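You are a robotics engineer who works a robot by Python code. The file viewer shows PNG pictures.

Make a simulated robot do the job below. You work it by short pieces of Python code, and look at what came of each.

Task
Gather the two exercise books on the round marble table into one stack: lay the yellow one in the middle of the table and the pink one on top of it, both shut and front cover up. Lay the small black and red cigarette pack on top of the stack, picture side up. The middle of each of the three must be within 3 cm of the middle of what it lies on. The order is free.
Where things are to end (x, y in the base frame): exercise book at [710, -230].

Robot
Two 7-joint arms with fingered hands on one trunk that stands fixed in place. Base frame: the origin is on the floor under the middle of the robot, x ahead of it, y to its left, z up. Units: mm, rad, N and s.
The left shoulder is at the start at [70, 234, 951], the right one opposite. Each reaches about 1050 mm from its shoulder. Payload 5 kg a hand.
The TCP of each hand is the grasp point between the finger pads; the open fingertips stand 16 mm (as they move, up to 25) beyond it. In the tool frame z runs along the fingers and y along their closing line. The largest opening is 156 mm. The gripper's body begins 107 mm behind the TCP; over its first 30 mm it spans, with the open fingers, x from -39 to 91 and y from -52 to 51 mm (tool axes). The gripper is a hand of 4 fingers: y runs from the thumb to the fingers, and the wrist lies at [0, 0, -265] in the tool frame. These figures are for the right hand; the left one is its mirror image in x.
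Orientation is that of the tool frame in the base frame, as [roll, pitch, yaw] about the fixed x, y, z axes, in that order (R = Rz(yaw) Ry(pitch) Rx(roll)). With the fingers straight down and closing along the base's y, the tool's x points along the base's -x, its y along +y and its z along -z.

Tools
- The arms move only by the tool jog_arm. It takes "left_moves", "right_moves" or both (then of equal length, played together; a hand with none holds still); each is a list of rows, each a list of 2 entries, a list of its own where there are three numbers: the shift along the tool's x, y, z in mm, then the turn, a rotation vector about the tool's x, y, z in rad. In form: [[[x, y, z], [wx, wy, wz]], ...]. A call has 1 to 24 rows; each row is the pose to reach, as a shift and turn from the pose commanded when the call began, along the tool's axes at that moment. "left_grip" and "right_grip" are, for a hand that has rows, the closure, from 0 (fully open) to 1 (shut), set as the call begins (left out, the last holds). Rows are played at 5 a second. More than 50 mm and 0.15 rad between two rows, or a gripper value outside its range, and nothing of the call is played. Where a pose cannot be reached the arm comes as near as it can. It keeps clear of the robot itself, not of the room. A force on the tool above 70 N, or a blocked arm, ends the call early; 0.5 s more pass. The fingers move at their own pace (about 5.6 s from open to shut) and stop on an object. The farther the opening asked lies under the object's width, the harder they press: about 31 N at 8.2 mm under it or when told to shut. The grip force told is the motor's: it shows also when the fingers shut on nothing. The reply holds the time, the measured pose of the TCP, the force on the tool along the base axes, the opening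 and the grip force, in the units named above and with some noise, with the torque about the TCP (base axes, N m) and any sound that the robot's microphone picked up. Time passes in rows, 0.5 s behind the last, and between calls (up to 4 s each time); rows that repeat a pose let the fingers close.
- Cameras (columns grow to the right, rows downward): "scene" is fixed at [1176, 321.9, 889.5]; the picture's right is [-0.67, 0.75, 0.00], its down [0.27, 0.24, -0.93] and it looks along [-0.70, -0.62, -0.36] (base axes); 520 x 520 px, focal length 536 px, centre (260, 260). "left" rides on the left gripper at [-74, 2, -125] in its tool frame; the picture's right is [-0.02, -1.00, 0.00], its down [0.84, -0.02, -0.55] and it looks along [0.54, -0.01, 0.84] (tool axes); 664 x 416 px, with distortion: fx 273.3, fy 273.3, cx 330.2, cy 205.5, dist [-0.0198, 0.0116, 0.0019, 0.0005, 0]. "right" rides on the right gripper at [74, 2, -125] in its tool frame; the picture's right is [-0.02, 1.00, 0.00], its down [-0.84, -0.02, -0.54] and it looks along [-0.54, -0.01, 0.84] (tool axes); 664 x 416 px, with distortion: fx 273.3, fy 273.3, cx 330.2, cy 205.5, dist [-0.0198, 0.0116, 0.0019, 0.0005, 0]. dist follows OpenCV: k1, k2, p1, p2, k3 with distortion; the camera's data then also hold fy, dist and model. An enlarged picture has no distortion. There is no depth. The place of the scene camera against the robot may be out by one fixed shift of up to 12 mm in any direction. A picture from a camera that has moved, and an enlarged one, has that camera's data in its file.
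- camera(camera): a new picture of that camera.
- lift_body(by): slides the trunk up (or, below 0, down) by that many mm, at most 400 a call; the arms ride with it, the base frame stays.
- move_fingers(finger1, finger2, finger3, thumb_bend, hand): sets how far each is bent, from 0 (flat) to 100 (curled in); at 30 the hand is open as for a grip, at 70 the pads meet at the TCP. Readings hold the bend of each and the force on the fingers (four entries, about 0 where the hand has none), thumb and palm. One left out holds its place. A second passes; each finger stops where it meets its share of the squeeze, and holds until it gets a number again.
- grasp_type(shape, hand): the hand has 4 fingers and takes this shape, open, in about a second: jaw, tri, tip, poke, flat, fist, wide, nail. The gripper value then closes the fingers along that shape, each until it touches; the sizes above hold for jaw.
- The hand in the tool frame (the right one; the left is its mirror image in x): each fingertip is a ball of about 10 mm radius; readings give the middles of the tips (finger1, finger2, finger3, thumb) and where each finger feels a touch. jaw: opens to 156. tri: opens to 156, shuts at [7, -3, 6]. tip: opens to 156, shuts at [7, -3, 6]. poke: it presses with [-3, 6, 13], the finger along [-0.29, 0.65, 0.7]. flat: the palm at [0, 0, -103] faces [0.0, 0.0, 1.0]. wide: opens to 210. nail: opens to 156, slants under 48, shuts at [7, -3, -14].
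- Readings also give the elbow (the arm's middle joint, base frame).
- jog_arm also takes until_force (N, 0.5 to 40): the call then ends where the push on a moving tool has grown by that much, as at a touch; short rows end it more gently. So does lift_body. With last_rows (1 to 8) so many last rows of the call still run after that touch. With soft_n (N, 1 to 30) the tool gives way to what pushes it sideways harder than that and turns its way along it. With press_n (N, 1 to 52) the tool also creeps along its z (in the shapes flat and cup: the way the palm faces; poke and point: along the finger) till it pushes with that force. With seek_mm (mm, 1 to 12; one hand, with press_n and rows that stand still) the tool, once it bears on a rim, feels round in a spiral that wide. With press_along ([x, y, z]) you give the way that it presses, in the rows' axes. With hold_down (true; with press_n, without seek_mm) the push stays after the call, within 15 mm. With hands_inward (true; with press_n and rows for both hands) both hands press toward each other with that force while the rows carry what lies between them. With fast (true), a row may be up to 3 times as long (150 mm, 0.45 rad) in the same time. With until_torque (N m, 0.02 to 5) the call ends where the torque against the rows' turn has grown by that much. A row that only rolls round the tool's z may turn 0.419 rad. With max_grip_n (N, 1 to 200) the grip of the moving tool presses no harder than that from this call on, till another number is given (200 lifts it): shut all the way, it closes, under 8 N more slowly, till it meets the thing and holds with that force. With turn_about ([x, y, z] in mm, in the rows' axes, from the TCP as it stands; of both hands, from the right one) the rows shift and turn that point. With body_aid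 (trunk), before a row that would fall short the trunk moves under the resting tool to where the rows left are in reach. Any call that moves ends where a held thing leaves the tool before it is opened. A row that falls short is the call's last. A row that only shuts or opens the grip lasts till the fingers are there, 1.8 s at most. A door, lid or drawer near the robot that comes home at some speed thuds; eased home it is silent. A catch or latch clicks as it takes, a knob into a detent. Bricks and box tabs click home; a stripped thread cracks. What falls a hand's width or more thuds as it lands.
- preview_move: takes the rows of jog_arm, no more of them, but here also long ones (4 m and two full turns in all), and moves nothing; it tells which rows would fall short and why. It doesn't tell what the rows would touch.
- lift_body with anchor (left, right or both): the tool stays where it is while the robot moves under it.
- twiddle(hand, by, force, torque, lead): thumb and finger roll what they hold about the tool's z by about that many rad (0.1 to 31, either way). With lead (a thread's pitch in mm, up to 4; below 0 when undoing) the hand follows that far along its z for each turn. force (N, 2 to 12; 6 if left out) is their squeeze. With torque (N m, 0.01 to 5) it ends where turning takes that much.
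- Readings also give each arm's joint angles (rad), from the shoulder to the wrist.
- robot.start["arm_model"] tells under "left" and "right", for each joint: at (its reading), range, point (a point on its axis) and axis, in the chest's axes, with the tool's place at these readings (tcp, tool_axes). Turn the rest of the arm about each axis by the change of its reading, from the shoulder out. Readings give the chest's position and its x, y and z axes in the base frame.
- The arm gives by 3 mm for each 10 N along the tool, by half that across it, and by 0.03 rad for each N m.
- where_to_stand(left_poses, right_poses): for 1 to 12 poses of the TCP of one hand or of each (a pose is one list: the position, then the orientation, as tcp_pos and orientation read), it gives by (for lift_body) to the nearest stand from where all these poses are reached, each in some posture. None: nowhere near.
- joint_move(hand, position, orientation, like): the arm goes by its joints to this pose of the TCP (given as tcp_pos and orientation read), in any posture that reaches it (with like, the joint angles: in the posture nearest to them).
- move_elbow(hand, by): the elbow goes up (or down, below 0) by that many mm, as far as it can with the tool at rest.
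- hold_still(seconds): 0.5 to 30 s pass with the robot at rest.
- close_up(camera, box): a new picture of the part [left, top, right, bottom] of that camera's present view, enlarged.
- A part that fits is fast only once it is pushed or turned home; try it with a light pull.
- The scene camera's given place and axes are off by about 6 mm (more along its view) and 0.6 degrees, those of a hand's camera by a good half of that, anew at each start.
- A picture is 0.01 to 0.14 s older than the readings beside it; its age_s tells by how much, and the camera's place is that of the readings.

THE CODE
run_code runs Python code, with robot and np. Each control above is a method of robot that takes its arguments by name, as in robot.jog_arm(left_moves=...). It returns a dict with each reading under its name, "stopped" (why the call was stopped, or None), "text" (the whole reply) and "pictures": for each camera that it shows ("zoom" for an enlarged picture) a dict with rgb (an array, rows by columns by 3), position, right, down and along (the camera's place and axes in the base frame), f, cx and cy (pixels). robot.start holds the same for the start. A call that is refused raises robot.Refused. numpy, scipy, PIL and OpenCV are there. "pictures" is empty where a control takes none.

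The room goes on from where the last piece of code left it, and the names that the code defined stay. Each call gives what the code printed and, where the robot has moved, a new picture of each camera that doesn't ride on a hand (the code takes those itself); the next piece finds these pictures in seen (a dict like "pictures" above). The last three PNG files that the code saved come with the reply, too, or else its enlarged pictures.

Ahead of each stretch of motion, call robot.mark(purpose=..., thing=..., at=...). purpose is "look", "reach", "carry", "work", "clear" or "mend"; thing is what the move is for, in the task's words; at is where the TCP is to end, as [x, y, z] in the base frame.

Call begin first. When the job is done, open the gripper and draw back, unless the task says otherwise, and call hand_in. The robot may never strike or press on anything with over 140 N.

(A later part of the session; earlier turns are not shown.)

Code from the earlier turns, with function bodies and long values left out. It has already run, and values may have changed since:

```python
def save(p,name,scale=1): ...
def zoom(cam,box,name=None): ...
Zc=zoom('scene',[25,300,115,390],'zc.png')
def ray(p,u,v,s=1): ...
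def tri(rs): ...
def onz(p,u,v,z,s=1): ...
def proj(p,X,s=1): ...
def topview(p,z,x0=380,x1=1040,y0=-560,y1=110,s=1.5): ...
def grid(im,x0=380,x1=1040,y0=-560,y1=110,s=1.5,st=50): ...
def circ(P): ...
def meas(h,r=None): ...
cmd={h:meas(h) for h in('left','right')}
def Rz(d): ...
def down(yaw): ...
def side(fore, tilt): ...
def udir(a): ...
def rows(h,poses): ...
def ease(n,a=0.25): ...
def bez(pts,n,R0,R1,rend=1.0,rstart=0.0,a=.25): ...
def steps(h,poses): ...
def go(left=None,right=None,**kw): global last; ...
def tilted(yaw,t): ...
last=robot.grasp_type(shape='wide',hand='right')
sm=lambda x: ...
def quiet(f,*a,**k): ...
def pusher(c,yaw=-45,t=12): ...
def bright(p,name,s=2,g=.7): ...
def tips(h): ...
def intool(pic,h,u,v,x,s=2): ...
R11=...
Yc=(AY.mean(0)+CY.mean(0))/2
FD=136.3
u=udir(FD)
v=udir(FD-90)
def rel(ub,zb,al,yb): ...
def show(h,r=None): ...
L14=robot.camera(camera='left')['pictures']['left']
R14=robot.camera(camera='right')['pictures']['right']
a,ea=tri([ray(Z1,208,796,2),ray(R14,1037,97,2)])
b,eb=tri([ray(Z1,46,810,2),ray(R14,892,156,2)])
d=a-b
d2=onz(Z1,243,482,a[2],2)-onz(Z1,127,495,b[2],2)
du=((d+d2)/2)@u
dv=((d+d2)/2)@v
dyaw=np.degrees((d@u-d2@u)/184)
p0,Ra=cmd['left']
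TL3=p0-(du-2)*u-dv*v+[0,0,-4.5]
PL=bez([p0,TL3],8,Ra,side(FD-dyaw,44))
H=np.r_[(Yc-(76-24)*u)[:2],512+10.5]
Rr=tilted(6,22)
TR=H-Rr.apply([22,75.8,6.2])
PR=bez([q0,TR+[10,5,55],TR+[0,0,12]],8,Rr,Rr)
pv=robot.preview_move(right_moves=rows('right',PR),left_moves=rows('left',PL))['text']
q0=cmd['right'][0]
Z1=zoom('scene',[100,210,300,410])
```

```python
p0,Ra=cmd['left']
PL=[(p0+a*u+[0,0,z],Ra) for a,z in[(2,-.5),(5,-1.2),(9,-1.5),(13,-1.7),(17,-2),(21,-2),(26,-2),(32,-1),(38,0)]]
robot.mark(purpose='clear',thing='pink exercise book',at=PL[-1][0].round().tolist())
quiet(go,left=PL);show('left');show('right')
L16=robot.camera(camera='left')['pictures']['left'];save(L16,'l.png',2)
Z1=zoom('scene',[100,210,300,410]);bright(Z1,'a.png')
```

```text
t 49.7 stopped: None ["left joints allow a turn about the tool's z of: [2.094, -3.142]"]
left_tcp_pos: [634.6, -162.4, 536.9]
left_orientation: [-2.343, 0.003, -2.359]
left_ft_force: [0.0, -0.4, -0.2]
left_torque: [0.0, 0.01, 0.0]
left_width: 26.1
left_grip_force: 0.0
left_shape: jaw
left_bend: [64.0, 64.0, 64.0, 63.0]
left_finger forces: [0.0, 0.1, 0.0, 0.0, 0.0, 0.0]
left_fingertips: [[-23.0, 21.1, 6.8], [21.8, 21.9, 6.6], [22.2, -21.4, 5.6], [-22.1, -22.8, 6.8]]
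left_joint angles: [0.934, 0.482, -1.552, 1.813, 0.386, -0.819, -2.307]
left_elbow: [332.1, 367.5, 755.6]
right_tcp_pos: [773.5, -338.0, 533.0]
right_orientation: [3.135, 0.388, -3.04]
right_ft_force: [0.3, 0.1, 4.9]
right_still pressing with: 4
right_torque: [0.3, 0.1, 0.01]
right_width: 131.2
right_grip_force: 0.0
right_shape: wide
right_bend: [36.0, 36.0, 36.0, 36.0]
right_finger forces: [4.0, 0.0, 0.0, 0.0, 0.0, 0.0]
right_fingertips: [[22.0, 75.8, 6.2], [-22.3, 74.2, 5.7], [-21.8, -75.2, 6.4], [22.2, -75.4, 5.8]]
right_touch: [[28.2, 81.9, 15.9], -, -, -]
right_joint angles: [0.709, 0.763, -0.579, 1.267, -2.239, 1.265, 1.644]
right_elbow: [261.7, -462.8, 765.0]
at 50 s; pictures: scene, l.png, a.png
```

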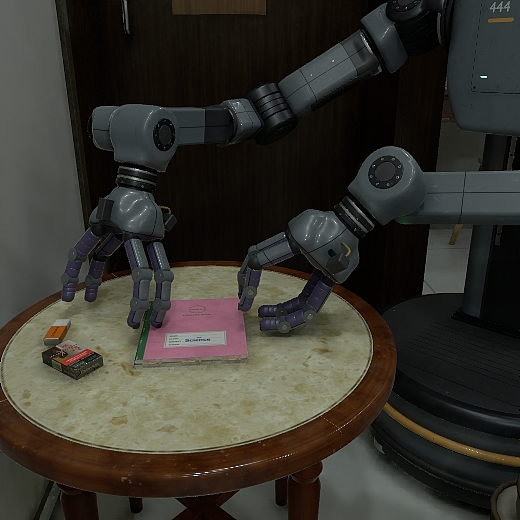

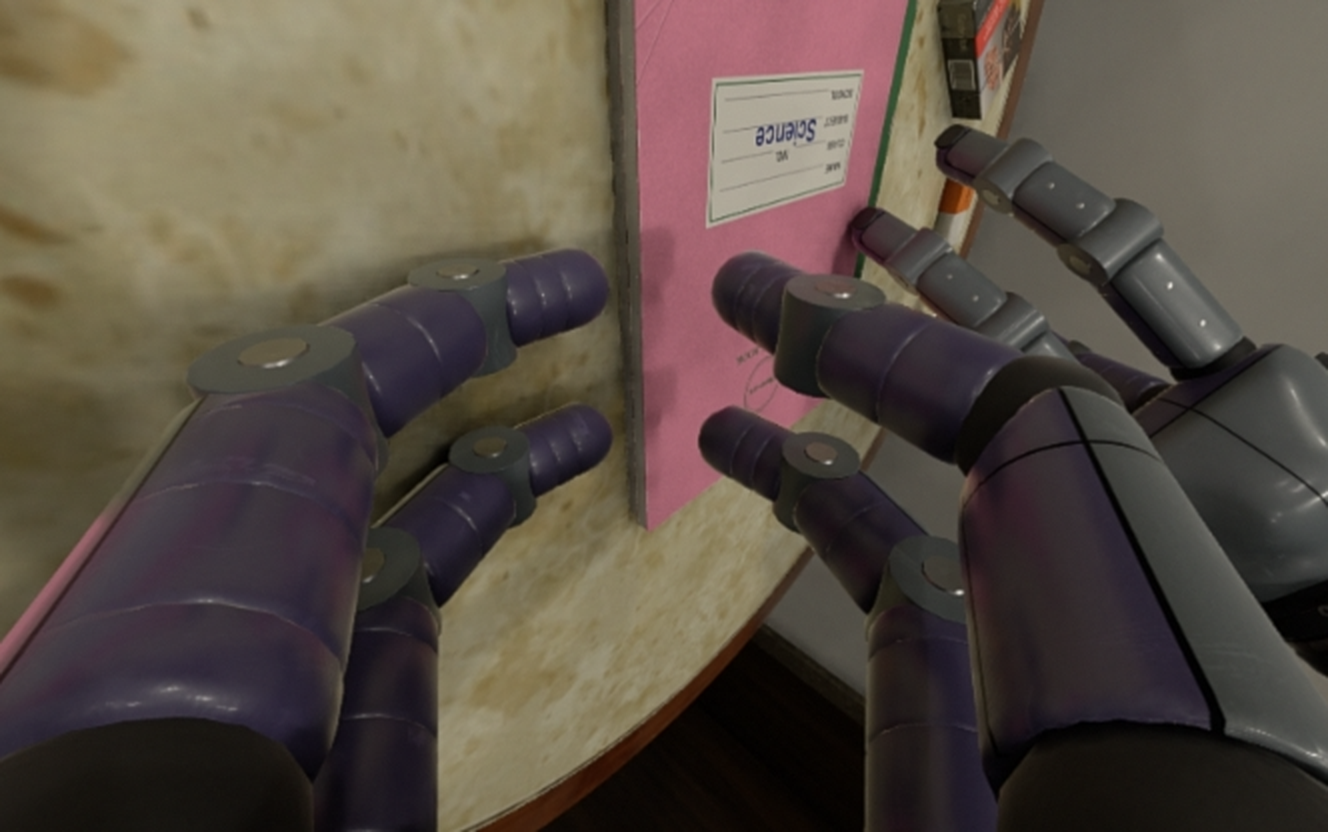

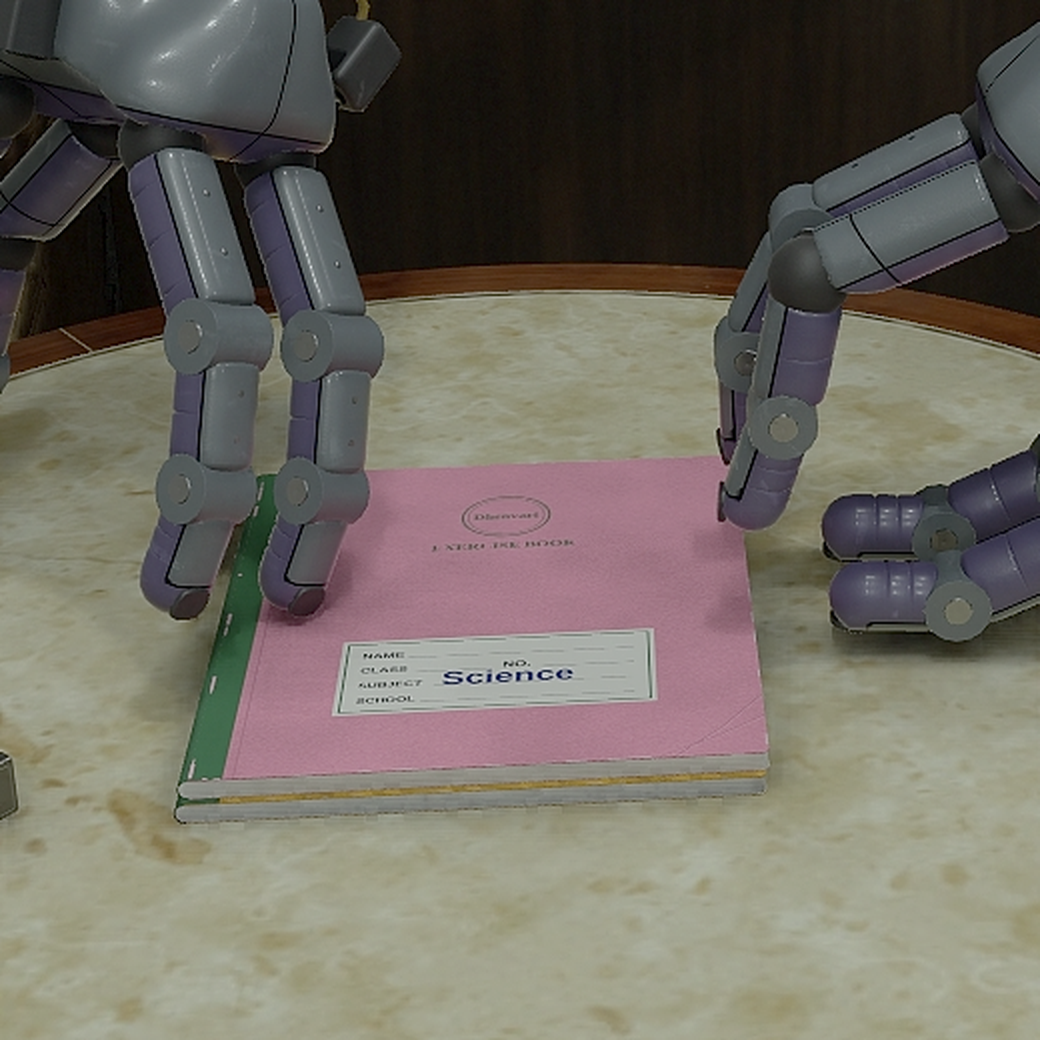

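```python
PK=np.array([880,-282,510.0])
pm,_=meas('right');cmd['right']=(pm+[0,0,-1.5],Rr)
TR=PK-Rr.apply([14,0,6])+[0,0,42]
q0=cmd['right'][0];PR=bez([q0,q0+[0,0,55],TR+[-10,0,35],TR],11,Rr,Rr)
p0,Ra=cmd['left'];TLp=np.array([545,10,690.])
PL=bez([p0,p0+25*u+[0,0,90],TLp],11,Ra,side(130,48))
print(steps('left',PL),steps('right',PR))
pv=robot.preview_move(right_moves=rows('right',PR),left_moves=rows('left',PL))['text'];print(pv)
if pv.startswith('every'):
    robot.mark(purpose='reach',thing='cigarette pack',at=(TR-[0,0,42]).round().tolist())
    quiet(go,left=PL,right=PR,left_grip=0)
    last=robot.grasp_type(shape='tip',hand='right');show('right');show('left');print(TR)
    R17=robot.camera(camera='right')['pictures']['right'];save(R17,'r.png',2)
    Z1=zoom('scene',[0,200,200,400]);bright(Z1,'a.png')
```

```text
(np.float64(31.0), 0.013) (np.float64(19.6), 0.0)
every row is in reach
left fingertips at the last pose, as now bent (base frame): [[554.0, 33.0, 671.0], [520.0, 5.0, 671.0], [540.0, -20.0, 699.0], [575.0, 8.0, 700.0]]
right fingertips at the last pose, as now bent (base frame): [[864.0, -206.0, 549.0], [905.0, -203.0, 566.0], [921.0, -352.0, 566.0], [880.0, -357.0, 549.0]]
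t 52.3 stopped: None ["left joints allow a turn about the tool's z of: [0.524, -6.283]", "right joints allow a turn about the tool's z of: [1.571, -4.538]"]
right_tcp_pos: [889.6, -278.5, 562.9]
right_orientation: [3.141, 0.387, -3.039]
right_ft_force: [0.5, 0.0, -0.5]
right_torque: [-0.03, 0.01, -0.03]
right_width: 154.7
right_grip_force: 0.0
right_shape: tip
right_bend: [30.0, 30.0, 30.0, 31.0]
right_finger forces: [0.0, 0.1, 0.1, 0.0, 0.1, 0.0]
right_fingertips: [[21.7, 88.3, 5.8], [-22.0, 88.1, 6.2], [-21.8, -87.8, 7.4], [22.2, -87.4, 6.7]]
right_joint angles: [1.063, 0.419, -0.648, 0.716, -2.367, 1.227, 1.52]
right_elbow: [371.3, -356.5, 813.2]
left_tcp_pos: [544.7, 9.3, 689.6]
left_orientation: [-2.409, 0.002, -2.441]
left_ft_force: [-0.3, -0.8, 0.0]
left_torque: [-0.02, 0.0, 0.0]
left_width: 155.4
left_grip_force: 0.0
left_shape: jaw
left_bend: [30.0, 30.0, 30.0, 30.0]
left_finger forces: [0.0, 0.1, 0.0, 0.0, 0.0, 0.0]
left_fingertips: [[-21.5, 87.7, 5.7], [21.9, 87.7, 6.5], [21.4, -88.1, 6.0], [-21.9, -87.4, 6.3]]
left_joint angles: [1.122, 1.107, -1.419, 2.454, 0.866, -0.923, -2.546]
left_elbow: [239.0, 535.9, 873.0]
[ 890.67 -280.88  562.81]
at 53 s; pictures: scene, r.png, a.png
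```

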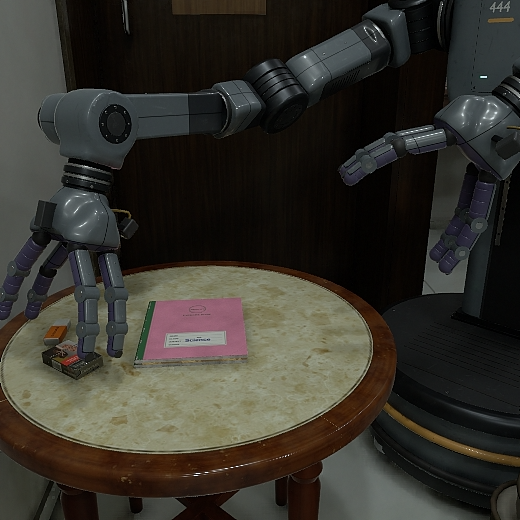

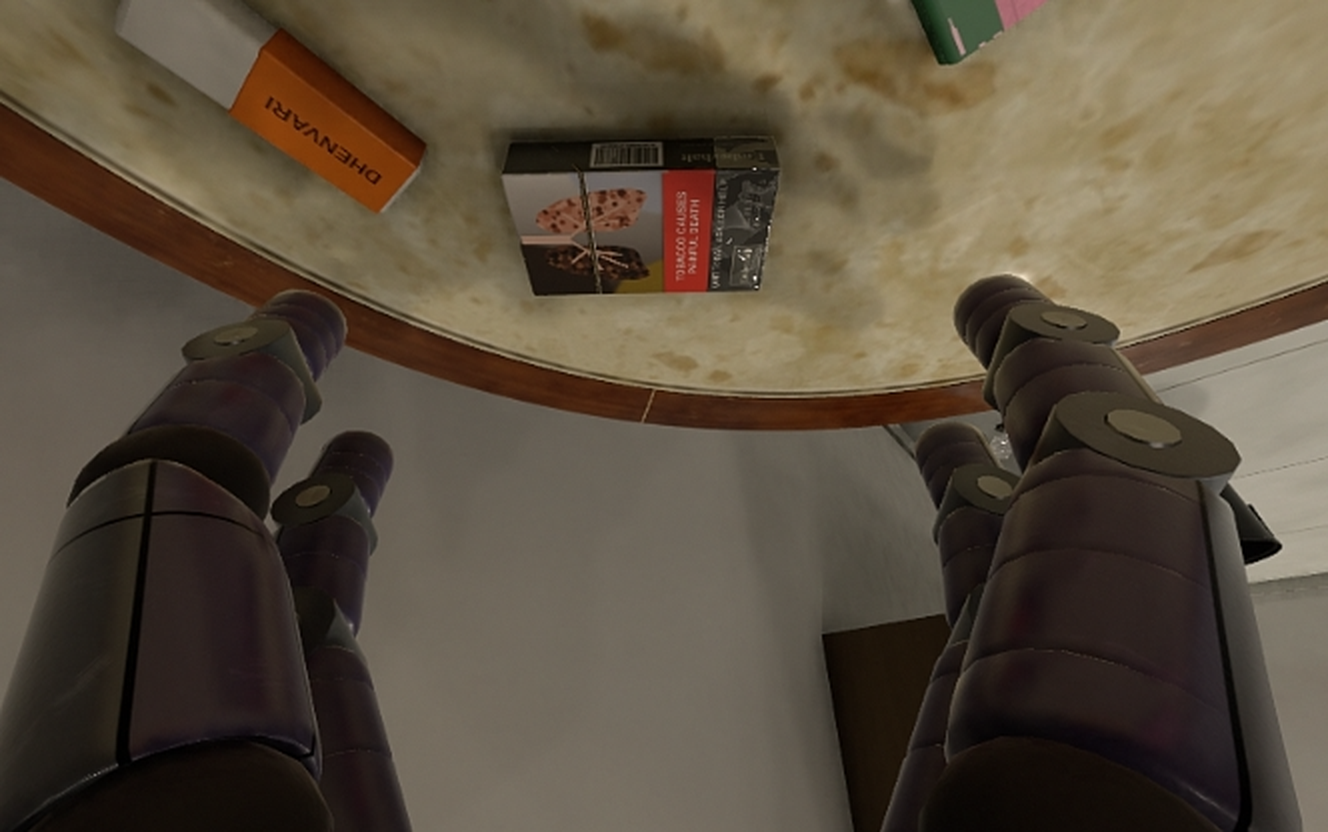

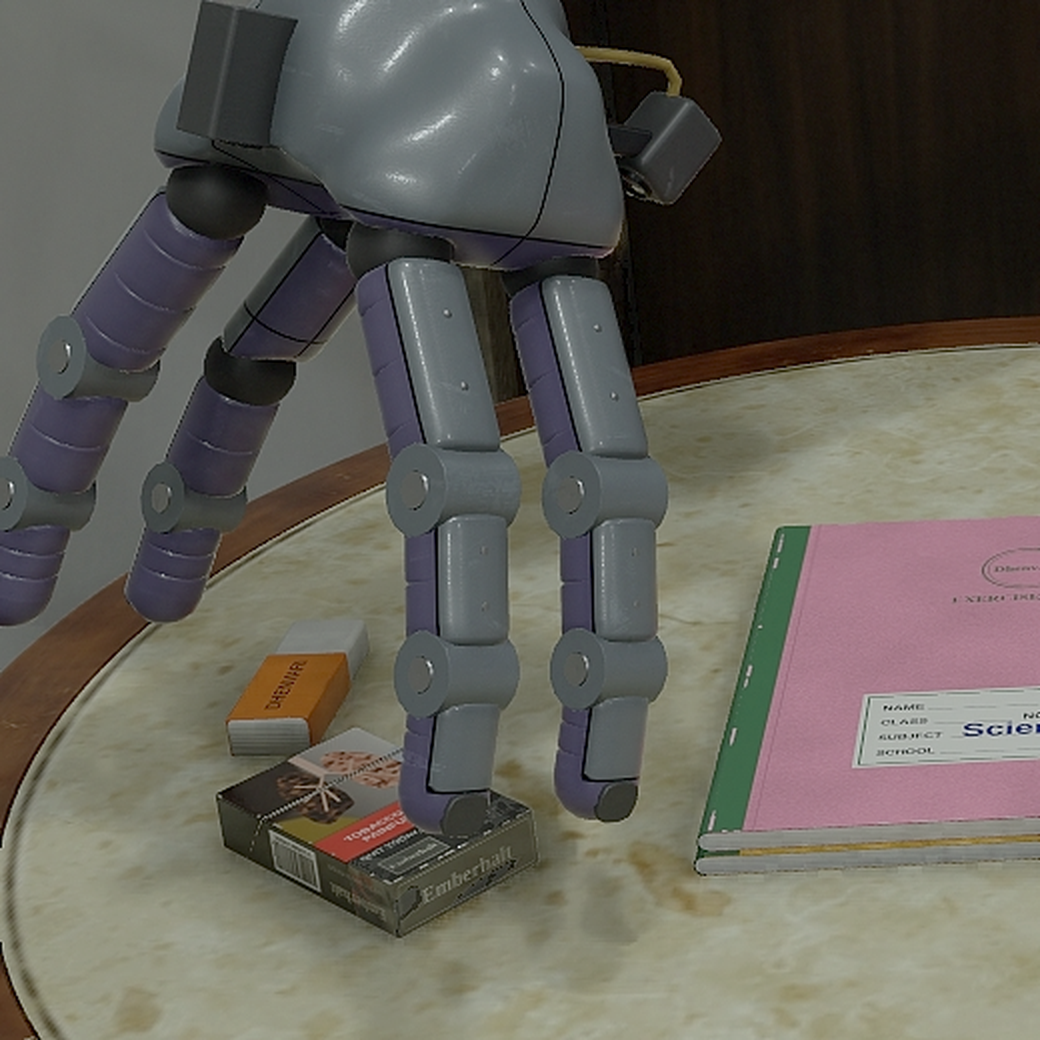

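```python
pts17=[(501,174),(535,295),(759,290),(780,168)];pts11=[(578,230),(591,314),(764,310),(779,226)];ptsS=[(503,461),(191,609),(585,812),(894,644)]
CP=np.array([tri([ray(R17,*a,2),ray(R11,*b,2),ray(Zc,*c,2)])[0] for a,b,c in zip(pts17,pts11,ptsS)]);print(CP,CP.mean(0))
print(np.array([onz(R17,*a,CP[:,2].mean(),2) for a in pts17]))
print('eraser',onz(R17,420,167,510,2),onz(R17,379,213,510,2))
q0=cmd['right'][0]
quiet(go,right=bez([q0,q0+[0,-1,-21]],9,Rr,Rr),right_grip=0.43);show('right');print(tips('right'))
R18=robot.camera(camera='right')['pictures']['right'];save(R18,'r.png',2)
Z1=zoom('scene',[0,250,150,400]);bright(Z1,'a.png')
```

```text
[[ 861.42 -322.7   512.79]
 [ 904.3  -318.08  513.66]
 [ 897.05 -243.14  513.75]
 [ 854.23 -247.68  513.3 ]] [ 879.25 -282.9   513.37]
[[ 861.88 -323.75  513.37]
 [ 906.21 -319.16  513.37]
 [ 898.61 -243.68  513.37]
 [ 854.55 -248.03  513.37]]
eraser [ 863.42 -346.6   510.  ] [ 879.26 -362.81  510.  ]
t 56.8 stopped: None ["right joints allow a turn about the tool's z of: [1.571, -4.538]"]
right_tcp_pos: [890.8, -280.6, 542.7]
right_orientation: [3.141, 0.387, -3.039]
right_ft_force: [-0.4, 0.6, 0.4]
right_torque: [-0.01, 0.01, -0.02]
right_width: 88.8
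right_grip_force: 0.0
right_shape: tip
right_bend: [47.0, 47.0, 48.0, 47.0]
right_finger forces: [0.1, 0.0, 0.0, 0.1, 0.0, 0.0]
right_fingertips: [[22.9, 54.2, 6.0], [-21.9, 53.9, 5.9], [-22.0, -53.9, 5.4], [22.3, -54.2, 6.8]]
right_joint angles: [1.049, 0.407, -0.651, 0.681, -2.365, 1.187, 1.506]
right_elbow: [371.5, -355.2, 808.0]
[[ 866.39 -228.62  528.53]
 [ 907.66 -224.68  545.53]
 [ 918.62 -331.92  545.97]
 [ 878.37 -336.36  527.96]]
at 57 s; pictures: scene, r.png, a.png
```

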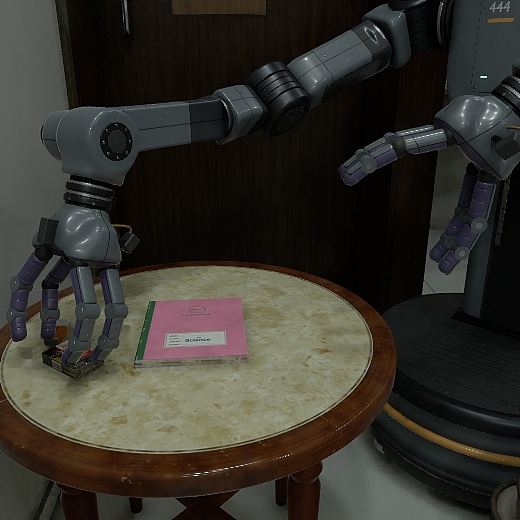

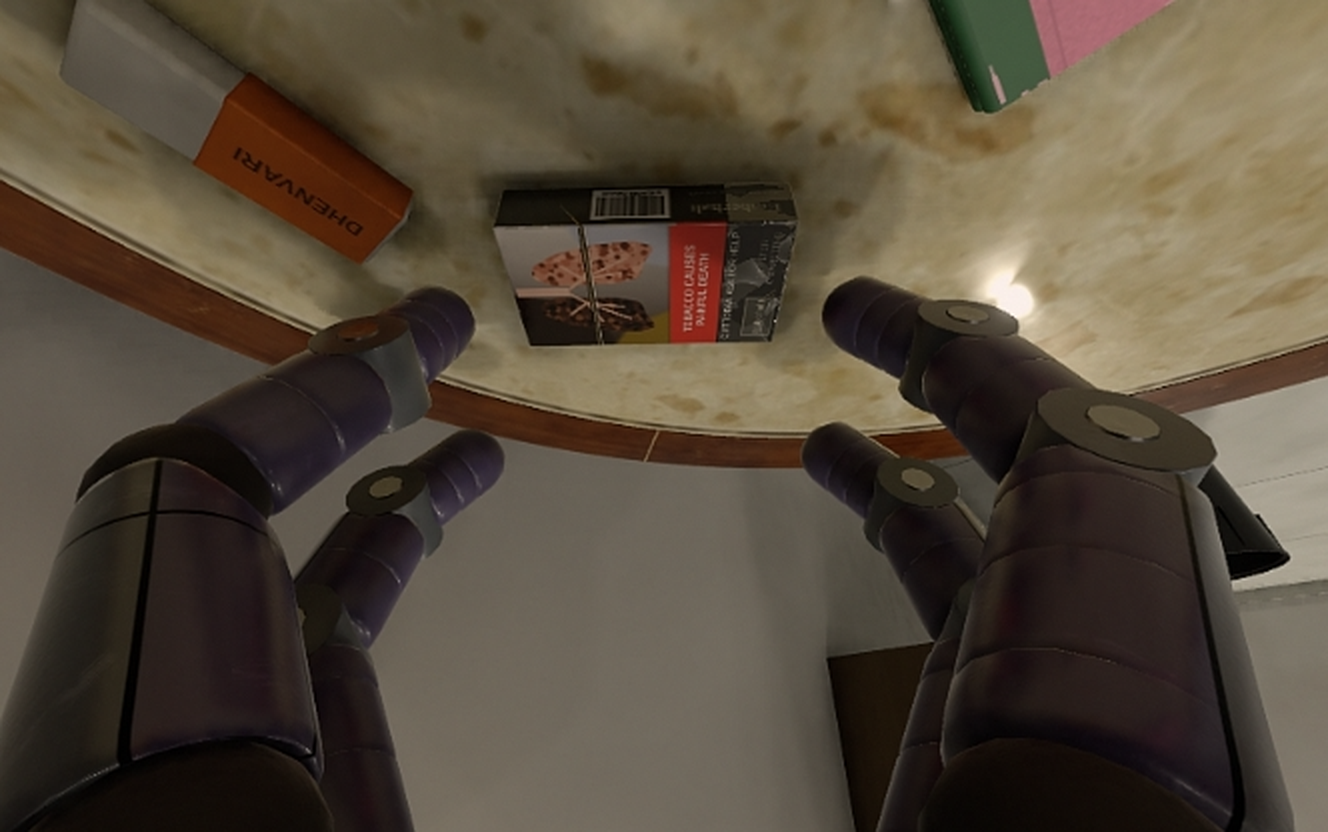

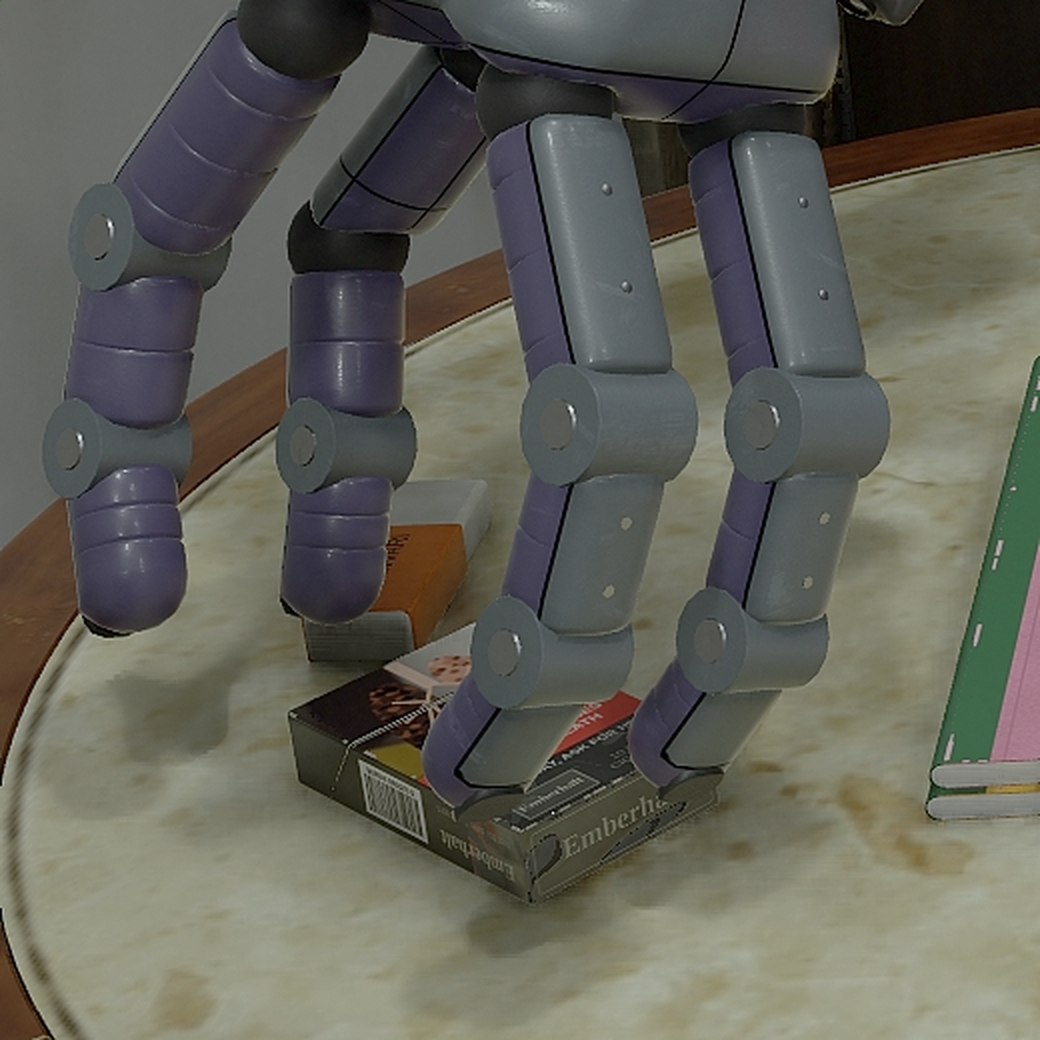

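```python
tp=tips('right');mid=(tp[0]+tp[3])/2;dxy=np.r_[np.array([879.7,-283.0])-mid[:2],0];print(dxy)
q0=cmd['right'][0]
P=[(q0+dxy*s+[0,0,-z],Rr) for s,z in[(.5,2),(.9,6),(1,10),(1,13),(1,15),(1,17),(1,18.5),(1,20),(1,21)]]
print(robot.preview_move(right_moves=rows('right',P))['text'])
quiet(go,right=P,until_force=2.5);show('right');tp=tips('right');print(tp)
if max(tp[0,2],tp[3,2])<513:
    q=cmd['right']
    quiet(go,right=[(q[0]+[0,0,.4],q[1])]*5,right_grip=0.6,max_grip_n=8);show('right');print(tips('right'))
R19=robot.camera(camera='right')['pictures']['right'];save(R19,'r.png',2)
Z1=zoom('scene',[0,250,150,400]);bright(Z1,'a.png')
```

```text
[ 7.32 -0.51  0.  ]
every row is in reach
right fingertips at the last pose, as now bent (base frame): [[874.0, -229.0, 507.0], [914.0, -225.0, 524.0], [926.0, -332.0, 524.0], [885.0, -337.0, 506.0]]
t 59.2 stopped: stopped in row 9 (right hand): the force on the tool changed by as much as was asked; the commanded pose now lies on the row's line, as far along as the tool got ["right joints allow a turn about the tool's z of: [1.571, -4.363]", "stopped in row 9 (right hand): the force on the tool changed by as much as was asked; the commanded pose now lies on the row's line, as far along as the tool got"]
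right_tcp_pos: [896.7, -281.5, 523.4]
right_orientation: [3.139, 0.388, -3.041]
right_ft_force: [-0.4, 0.2, 1.7]
right_torque: [0.06, 0.06, 0.02]
right_width: 88.8
right_grip_force: 0.0
right_shape: tip
right_bend: [47.0, 47.0, 48.0, 47.0]
right_finger forces: [1.6, 0.0, 0.1, 0.0, 0.1, 0.0]
right_fingertips: [[22.9, 54.2, 6.0], [-21.9, 53.9, 5.9], [-22.0, -53.9, 5.4], [22.3, -54.2, 6.8]]
right_touch: [[28.3, 56.3, 17.1], -, -, -]
right_joint angles: [1.075, 0.361, -0.648, 0.565, -2.368, 1.133, 1.461]
right_elbow: [378.8, -341.9, 812.6]
[[ 872.37 -229.46  509.31]
 [ 913.62 -225.6   526.35]
 [ 924.46 -332.86  526.6 ]
 [ 884.22 -337.22  508.54]]
t 61.3 stopped: None ["right joints allow a turn about the tool's z of: [1.571, -4.363]"]
right_tcp_pos: [896.7, -281.6, 523.7]
right_orientation: [3.139, 0.388, -3.041]
right_ft_force: [0.0, 0.9, 2.2]
right_mean force: [0.07, 0.06, 1.65]
right_torque: [0.11, 0.05, 0.01]
right_width: 63.0
right_grip_force: 6.8
right_shape: tip
right_bend: [51.0, 57.0, 57.0, 53.0]
right_finger forces: [7.2, 0.0, 0.0, 0.0, 5.2, 0.0]
right_fingertips: [[22.0, 45.6, 5.6], [-22.4, 35.2, 4.6], [-22.4, -34.7, 5.0], [21.6, -41.4, 5.5]]
right_touch: [[24.5, 41.2, 9.2], -, -, [21.5, -35.1, 5.4]]
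right_joint angles: [1.075, 0.363, -0.648, 0.565, -2.368, 1.133, 1.461]
right_elbow: [378.8, -341.9, 812.6]
[[ 873.92 -238.05  510.3 ]
 [ 915.49 -244.31  528.  ]
 [ 922.73 -313.84  527.46]
 [ 883.07 -324.57  510.34]]
at 61 s; pictures: scene, r.png, a.png
```

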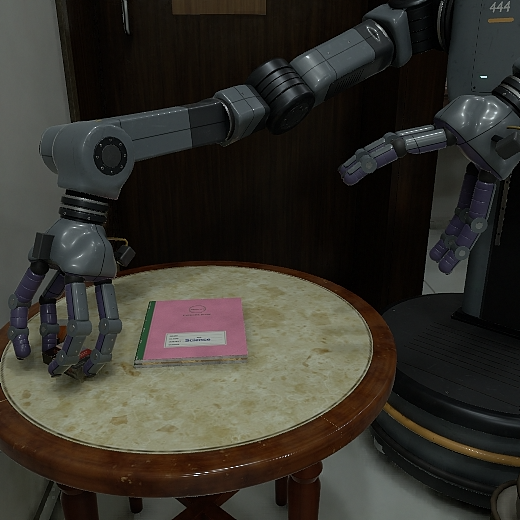

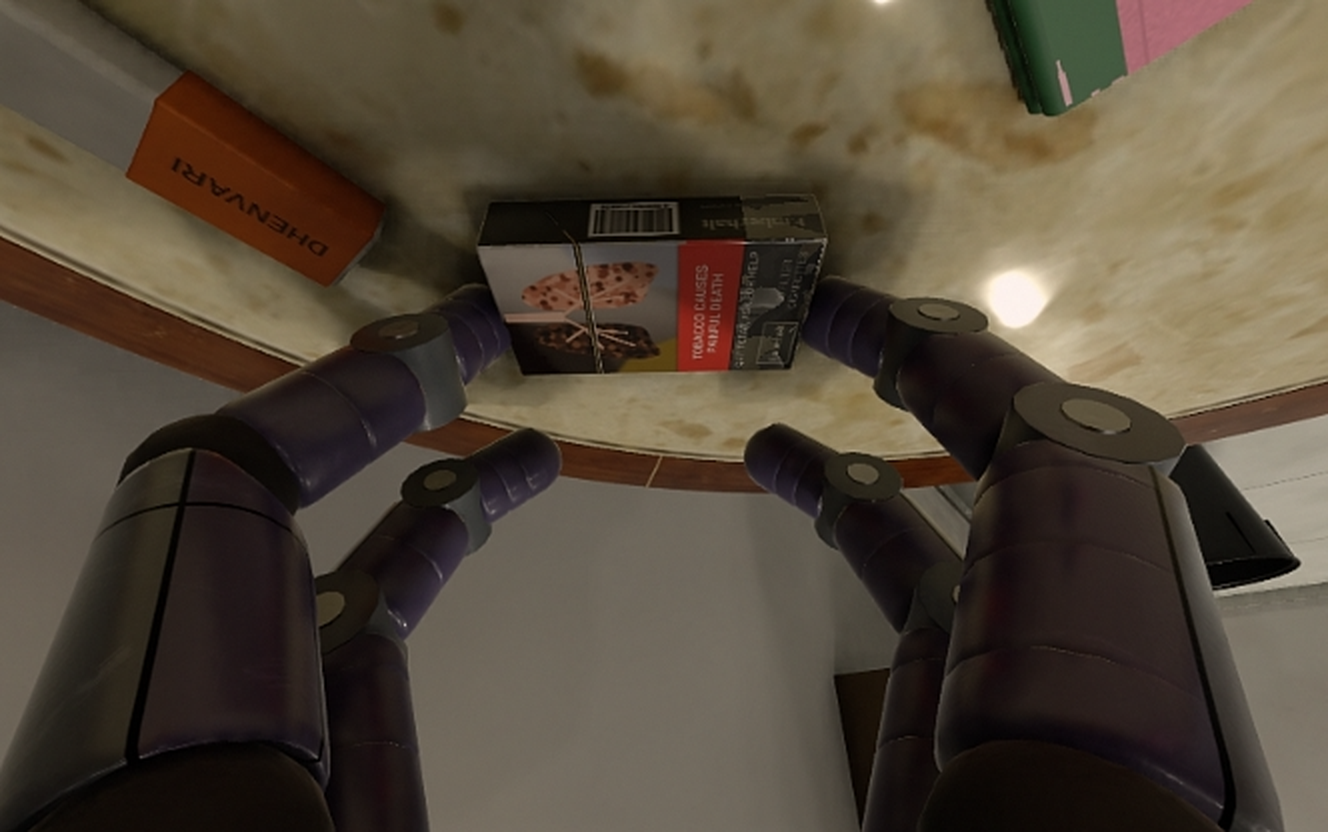

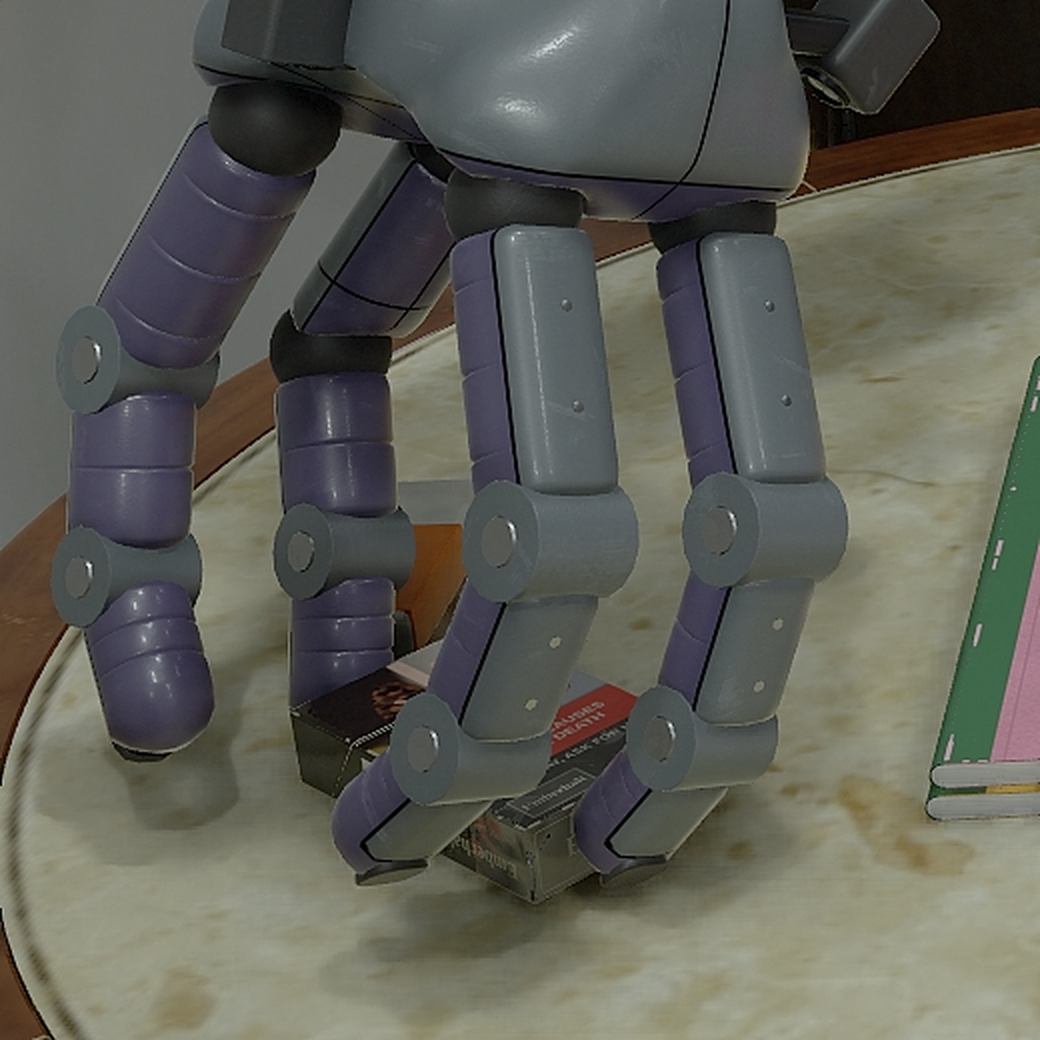

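```python
q0,Rq=cmd['right'];pm,_=meas('right')
TP=pm+np.array([708-879.3,-229.5+283,10.4])
P=bez([q0,q0+[-3,0,70],TP+[10,0,70],TP+[0,0,12]],13,Rq,Rq)
print(steps('right',P),TP)
robot.mark(purpose='carry',thing='cigarette pack',at=TP.round().tolist())
quiet(go,right=P);show('right');print(tips('right'))
R20=robot.camera(camera='right')['pictures']['right'];save(R20,'r.png',2)
L20=robot.camera(camera='left')['pictures']['left'];save(L20,'l.png',2)
Z1=zoom('scene',[120,240,270,390]);bright(Z1,'a.png')
```

```text
(np.float64(22.7), 0.0) [ 725.4 -228.1  534.1]
t 64.4 stopped: None ["right joints allow a turn about the tool's z of: [1.396, -5.061]"]
right_tcp_pos: [726.7, -227.3, 547.0]
right_orientation: [3.141, 0.388, -3.041]
right_ft_force: [-0.1, 0.2, -0.2]
right_torque: [0.0, -0.01, 0.01]
right_width: 62.0
right_grip_force: 2.5
right_shape: tip
right_bend: [51.0, 58.0, 58.0, 53.0]
right_finger forces: [5.6, 0.1, 0.1, 0.1, 5.6, 0.0]
right_fingertips: [[22.0, 45.6, 5.6], [-22.3, 33.1, 5.1], [-21.8, -32.8, 4.8], [21.9, -43.1, 5.4]]
right_touch: [[22.7, 38.3, 6.5], -, -, [21.9, -35.6, 6.1]]
right_joint angles: [0.705, 0.754, -0.689, 1.522, -2.307, 1.347, 1.923]
right_elbow: [266.0, -456.2, 759.5]
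[[ 703.96 -183.76  533.52]
 [ 745.83 -192.1   550.73]
 [ 751.89 -257.72  550.79]
 [ 712.9  -272.01  533.69]]
at 64 s; pictures: scene, r.png, l.png, a.png
```

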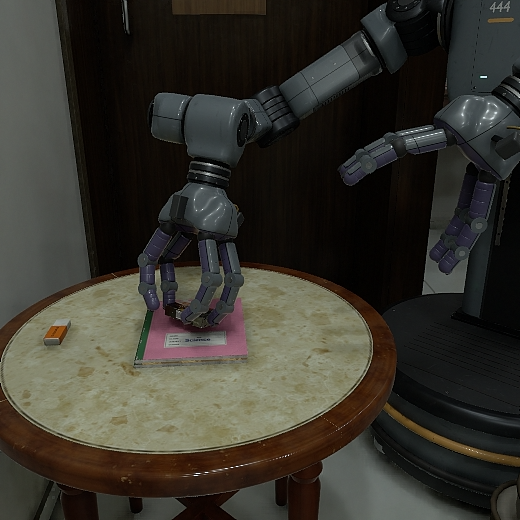

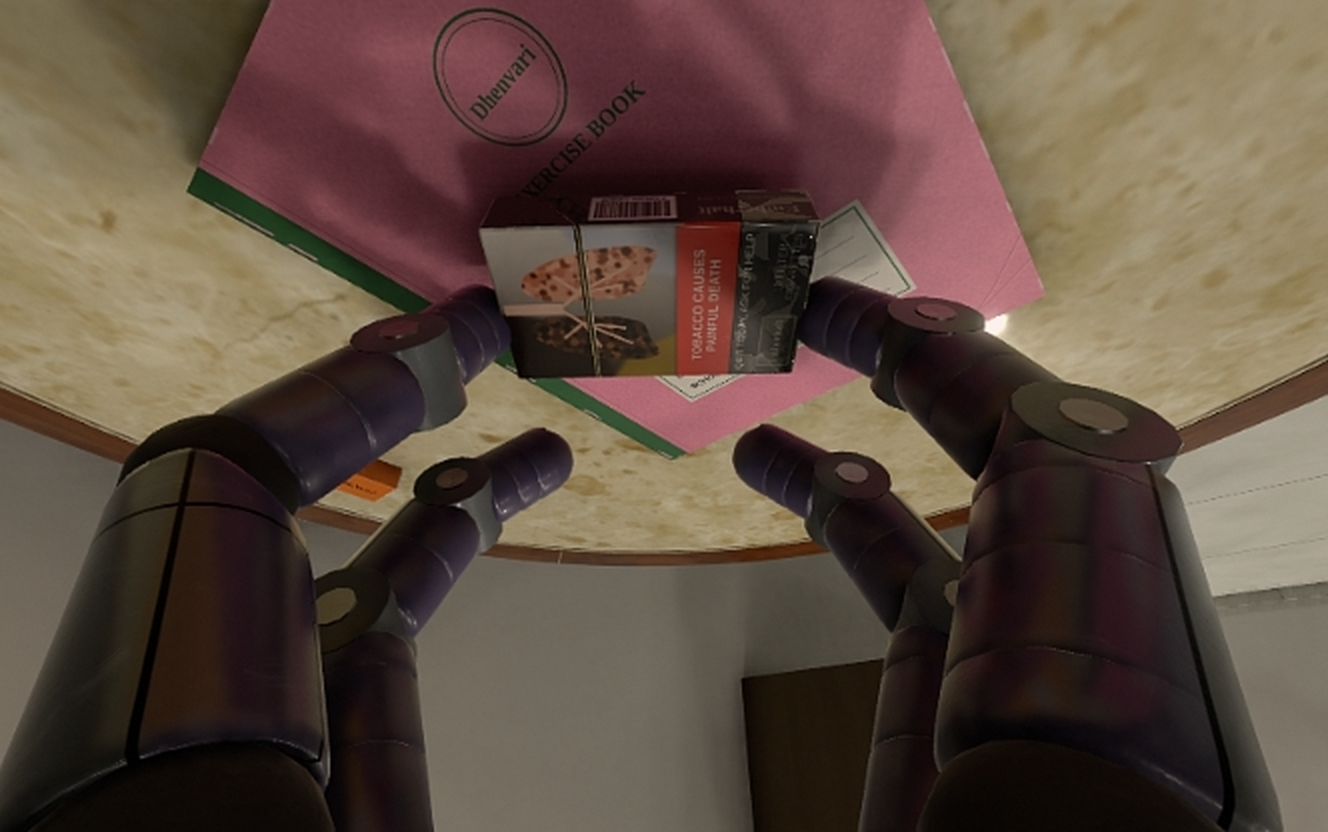

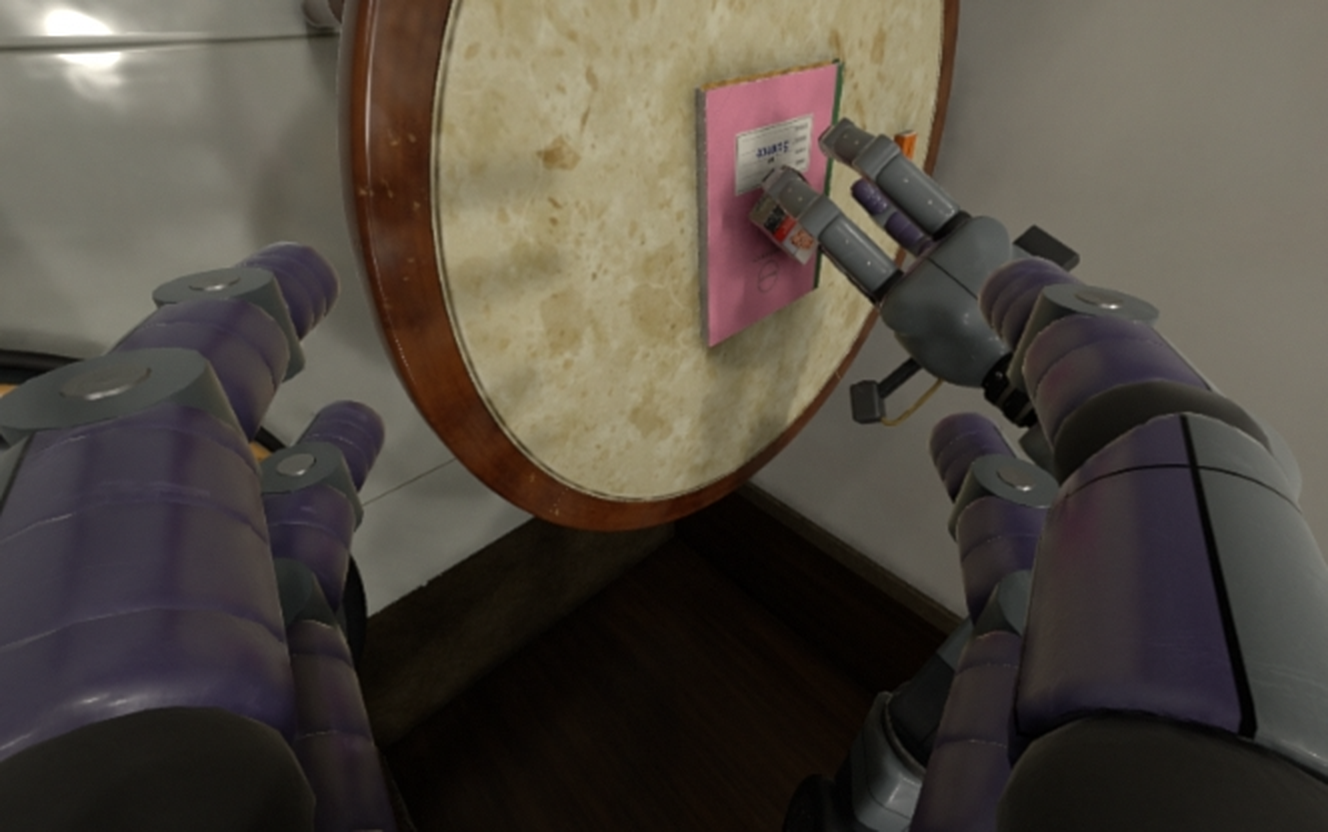

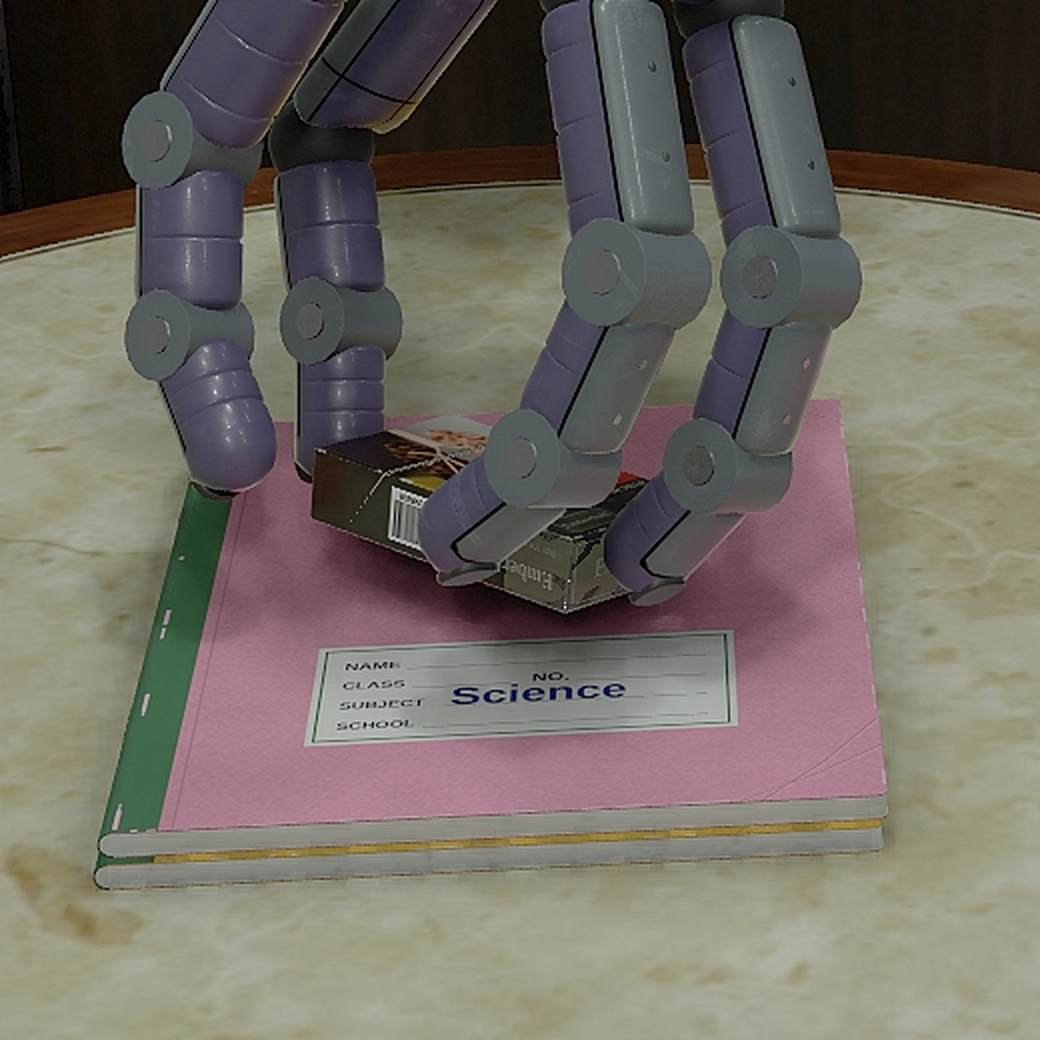

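```python
a=onz(R20,186,192,508,2);b=onz(R20,1044,294,508,2);print('pink centre',(a+b)/2)
q0,Rq=cmd['right']
quiet(go,right=[(q0+[-.5,-1,-z],Rq) for z in(4,8,10.5,12,13,14,15)],until_force=2);show('right');print(tips('right'))
if meas('right')[0][2]<537:
    q=cmd['right']
    robot.mark(purpose='clear',thing='cigarette pack',at=[600,-420,690])
    quiet(go,right=[(q[0]+[0,0,z],q[1]) for z in(.5,1,2,6)],right_grip=0.38);show('right')
R21=robot.camera(camera='right')['pictures']['right'];save(R21,'r.png',2)
Z1=zoom('scene',[120,240,270,390]);bright(Z1,'a.png')
```

```text
pink centre [ 711.51 -228.82  508.  ]
t 66.1 stopped: stopped in row 6 (right hand): the force on the tool changed by as much as was asked; the commanded pose now lies on the row's line, as far along as the tool got ["right joints allow a turn about the tool's z of: [1.396, -5.061]", "stopped in row 6 (right hand): the force on the tool changed by as much as was asked; the commanded pose now lies on the row's line, as far along as the tool got"]
right_tcp_pos: [725.7, -229.4, 535.4]
right_orientation: [3.141, 0.388, -3.041]
right_ft_force: [-0.2, -0.1, 1.8]
right_torque: [0.03, 0.07, 0.03]
right_width: 63.8
right_grip_force: 3.0
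right_shape: tip
right_bend: [51.0, 57.0, 57.0, 53.0]
right_finger forces: [5.1, 0.1, 0.0, 0.1, 4.9, 0.0]
right_fingertips: [[22.0, 45.6, 5.6], [-22.4, 35.4, 5.0], [-22.0, -36.2, 4.9], [21.9, -43.1, 5.4]]
right_touch: [[22.8, 39.2, 7.2], -, -, [21.7, -34.2, 5.7]]
right_joint angles: [0.693, 0.75, -0.695, 1.511, -2.313, 1.326, 1.922]
right_elbow: [264.8, -455.9, 759.1]
[[ 702.96 -185.86  521.92]
 [ 744.65 -191.9   539.27]
 [ 751.45 -263.18  539.17]
 [ 711.9  -274.11  522.09]]
t 68.2 stopped: None ["right joints allow a turn about the tool's z of: [1.396, -5.061]"]
right_tcp_pos: [726.3, -229.3, 541.7]
right_orientation: [3.141, 0.388, -3.041]
right_ft_force: [-0.5, 0.3, 0.1]
right_torque: [-0.01, 0.01, 0.01]
right_width: 98.0
right_grip_force: 0.1
right_shape: tip
right_bend: [45.0, 45.0, 45.0, 44.0]
right_finger forces: [0.1, 0.0, 0.0, 0.0, 0.0, 0.1]
right_fingertips: [[22.5, 58.1, 5.2], [-21.1, 58.3, 5.8], [-21.5, -56.6, 5.8], [22.2, -57.8, 6.2]]
right_joint angles: [0.696, 0.756, -0.691, 1.52, -2.309, 1.337, 1.923]
right_elbow: [264.5, -458.7, 757.5]
at 68 s; pictures: scene, r.png, a.png
```

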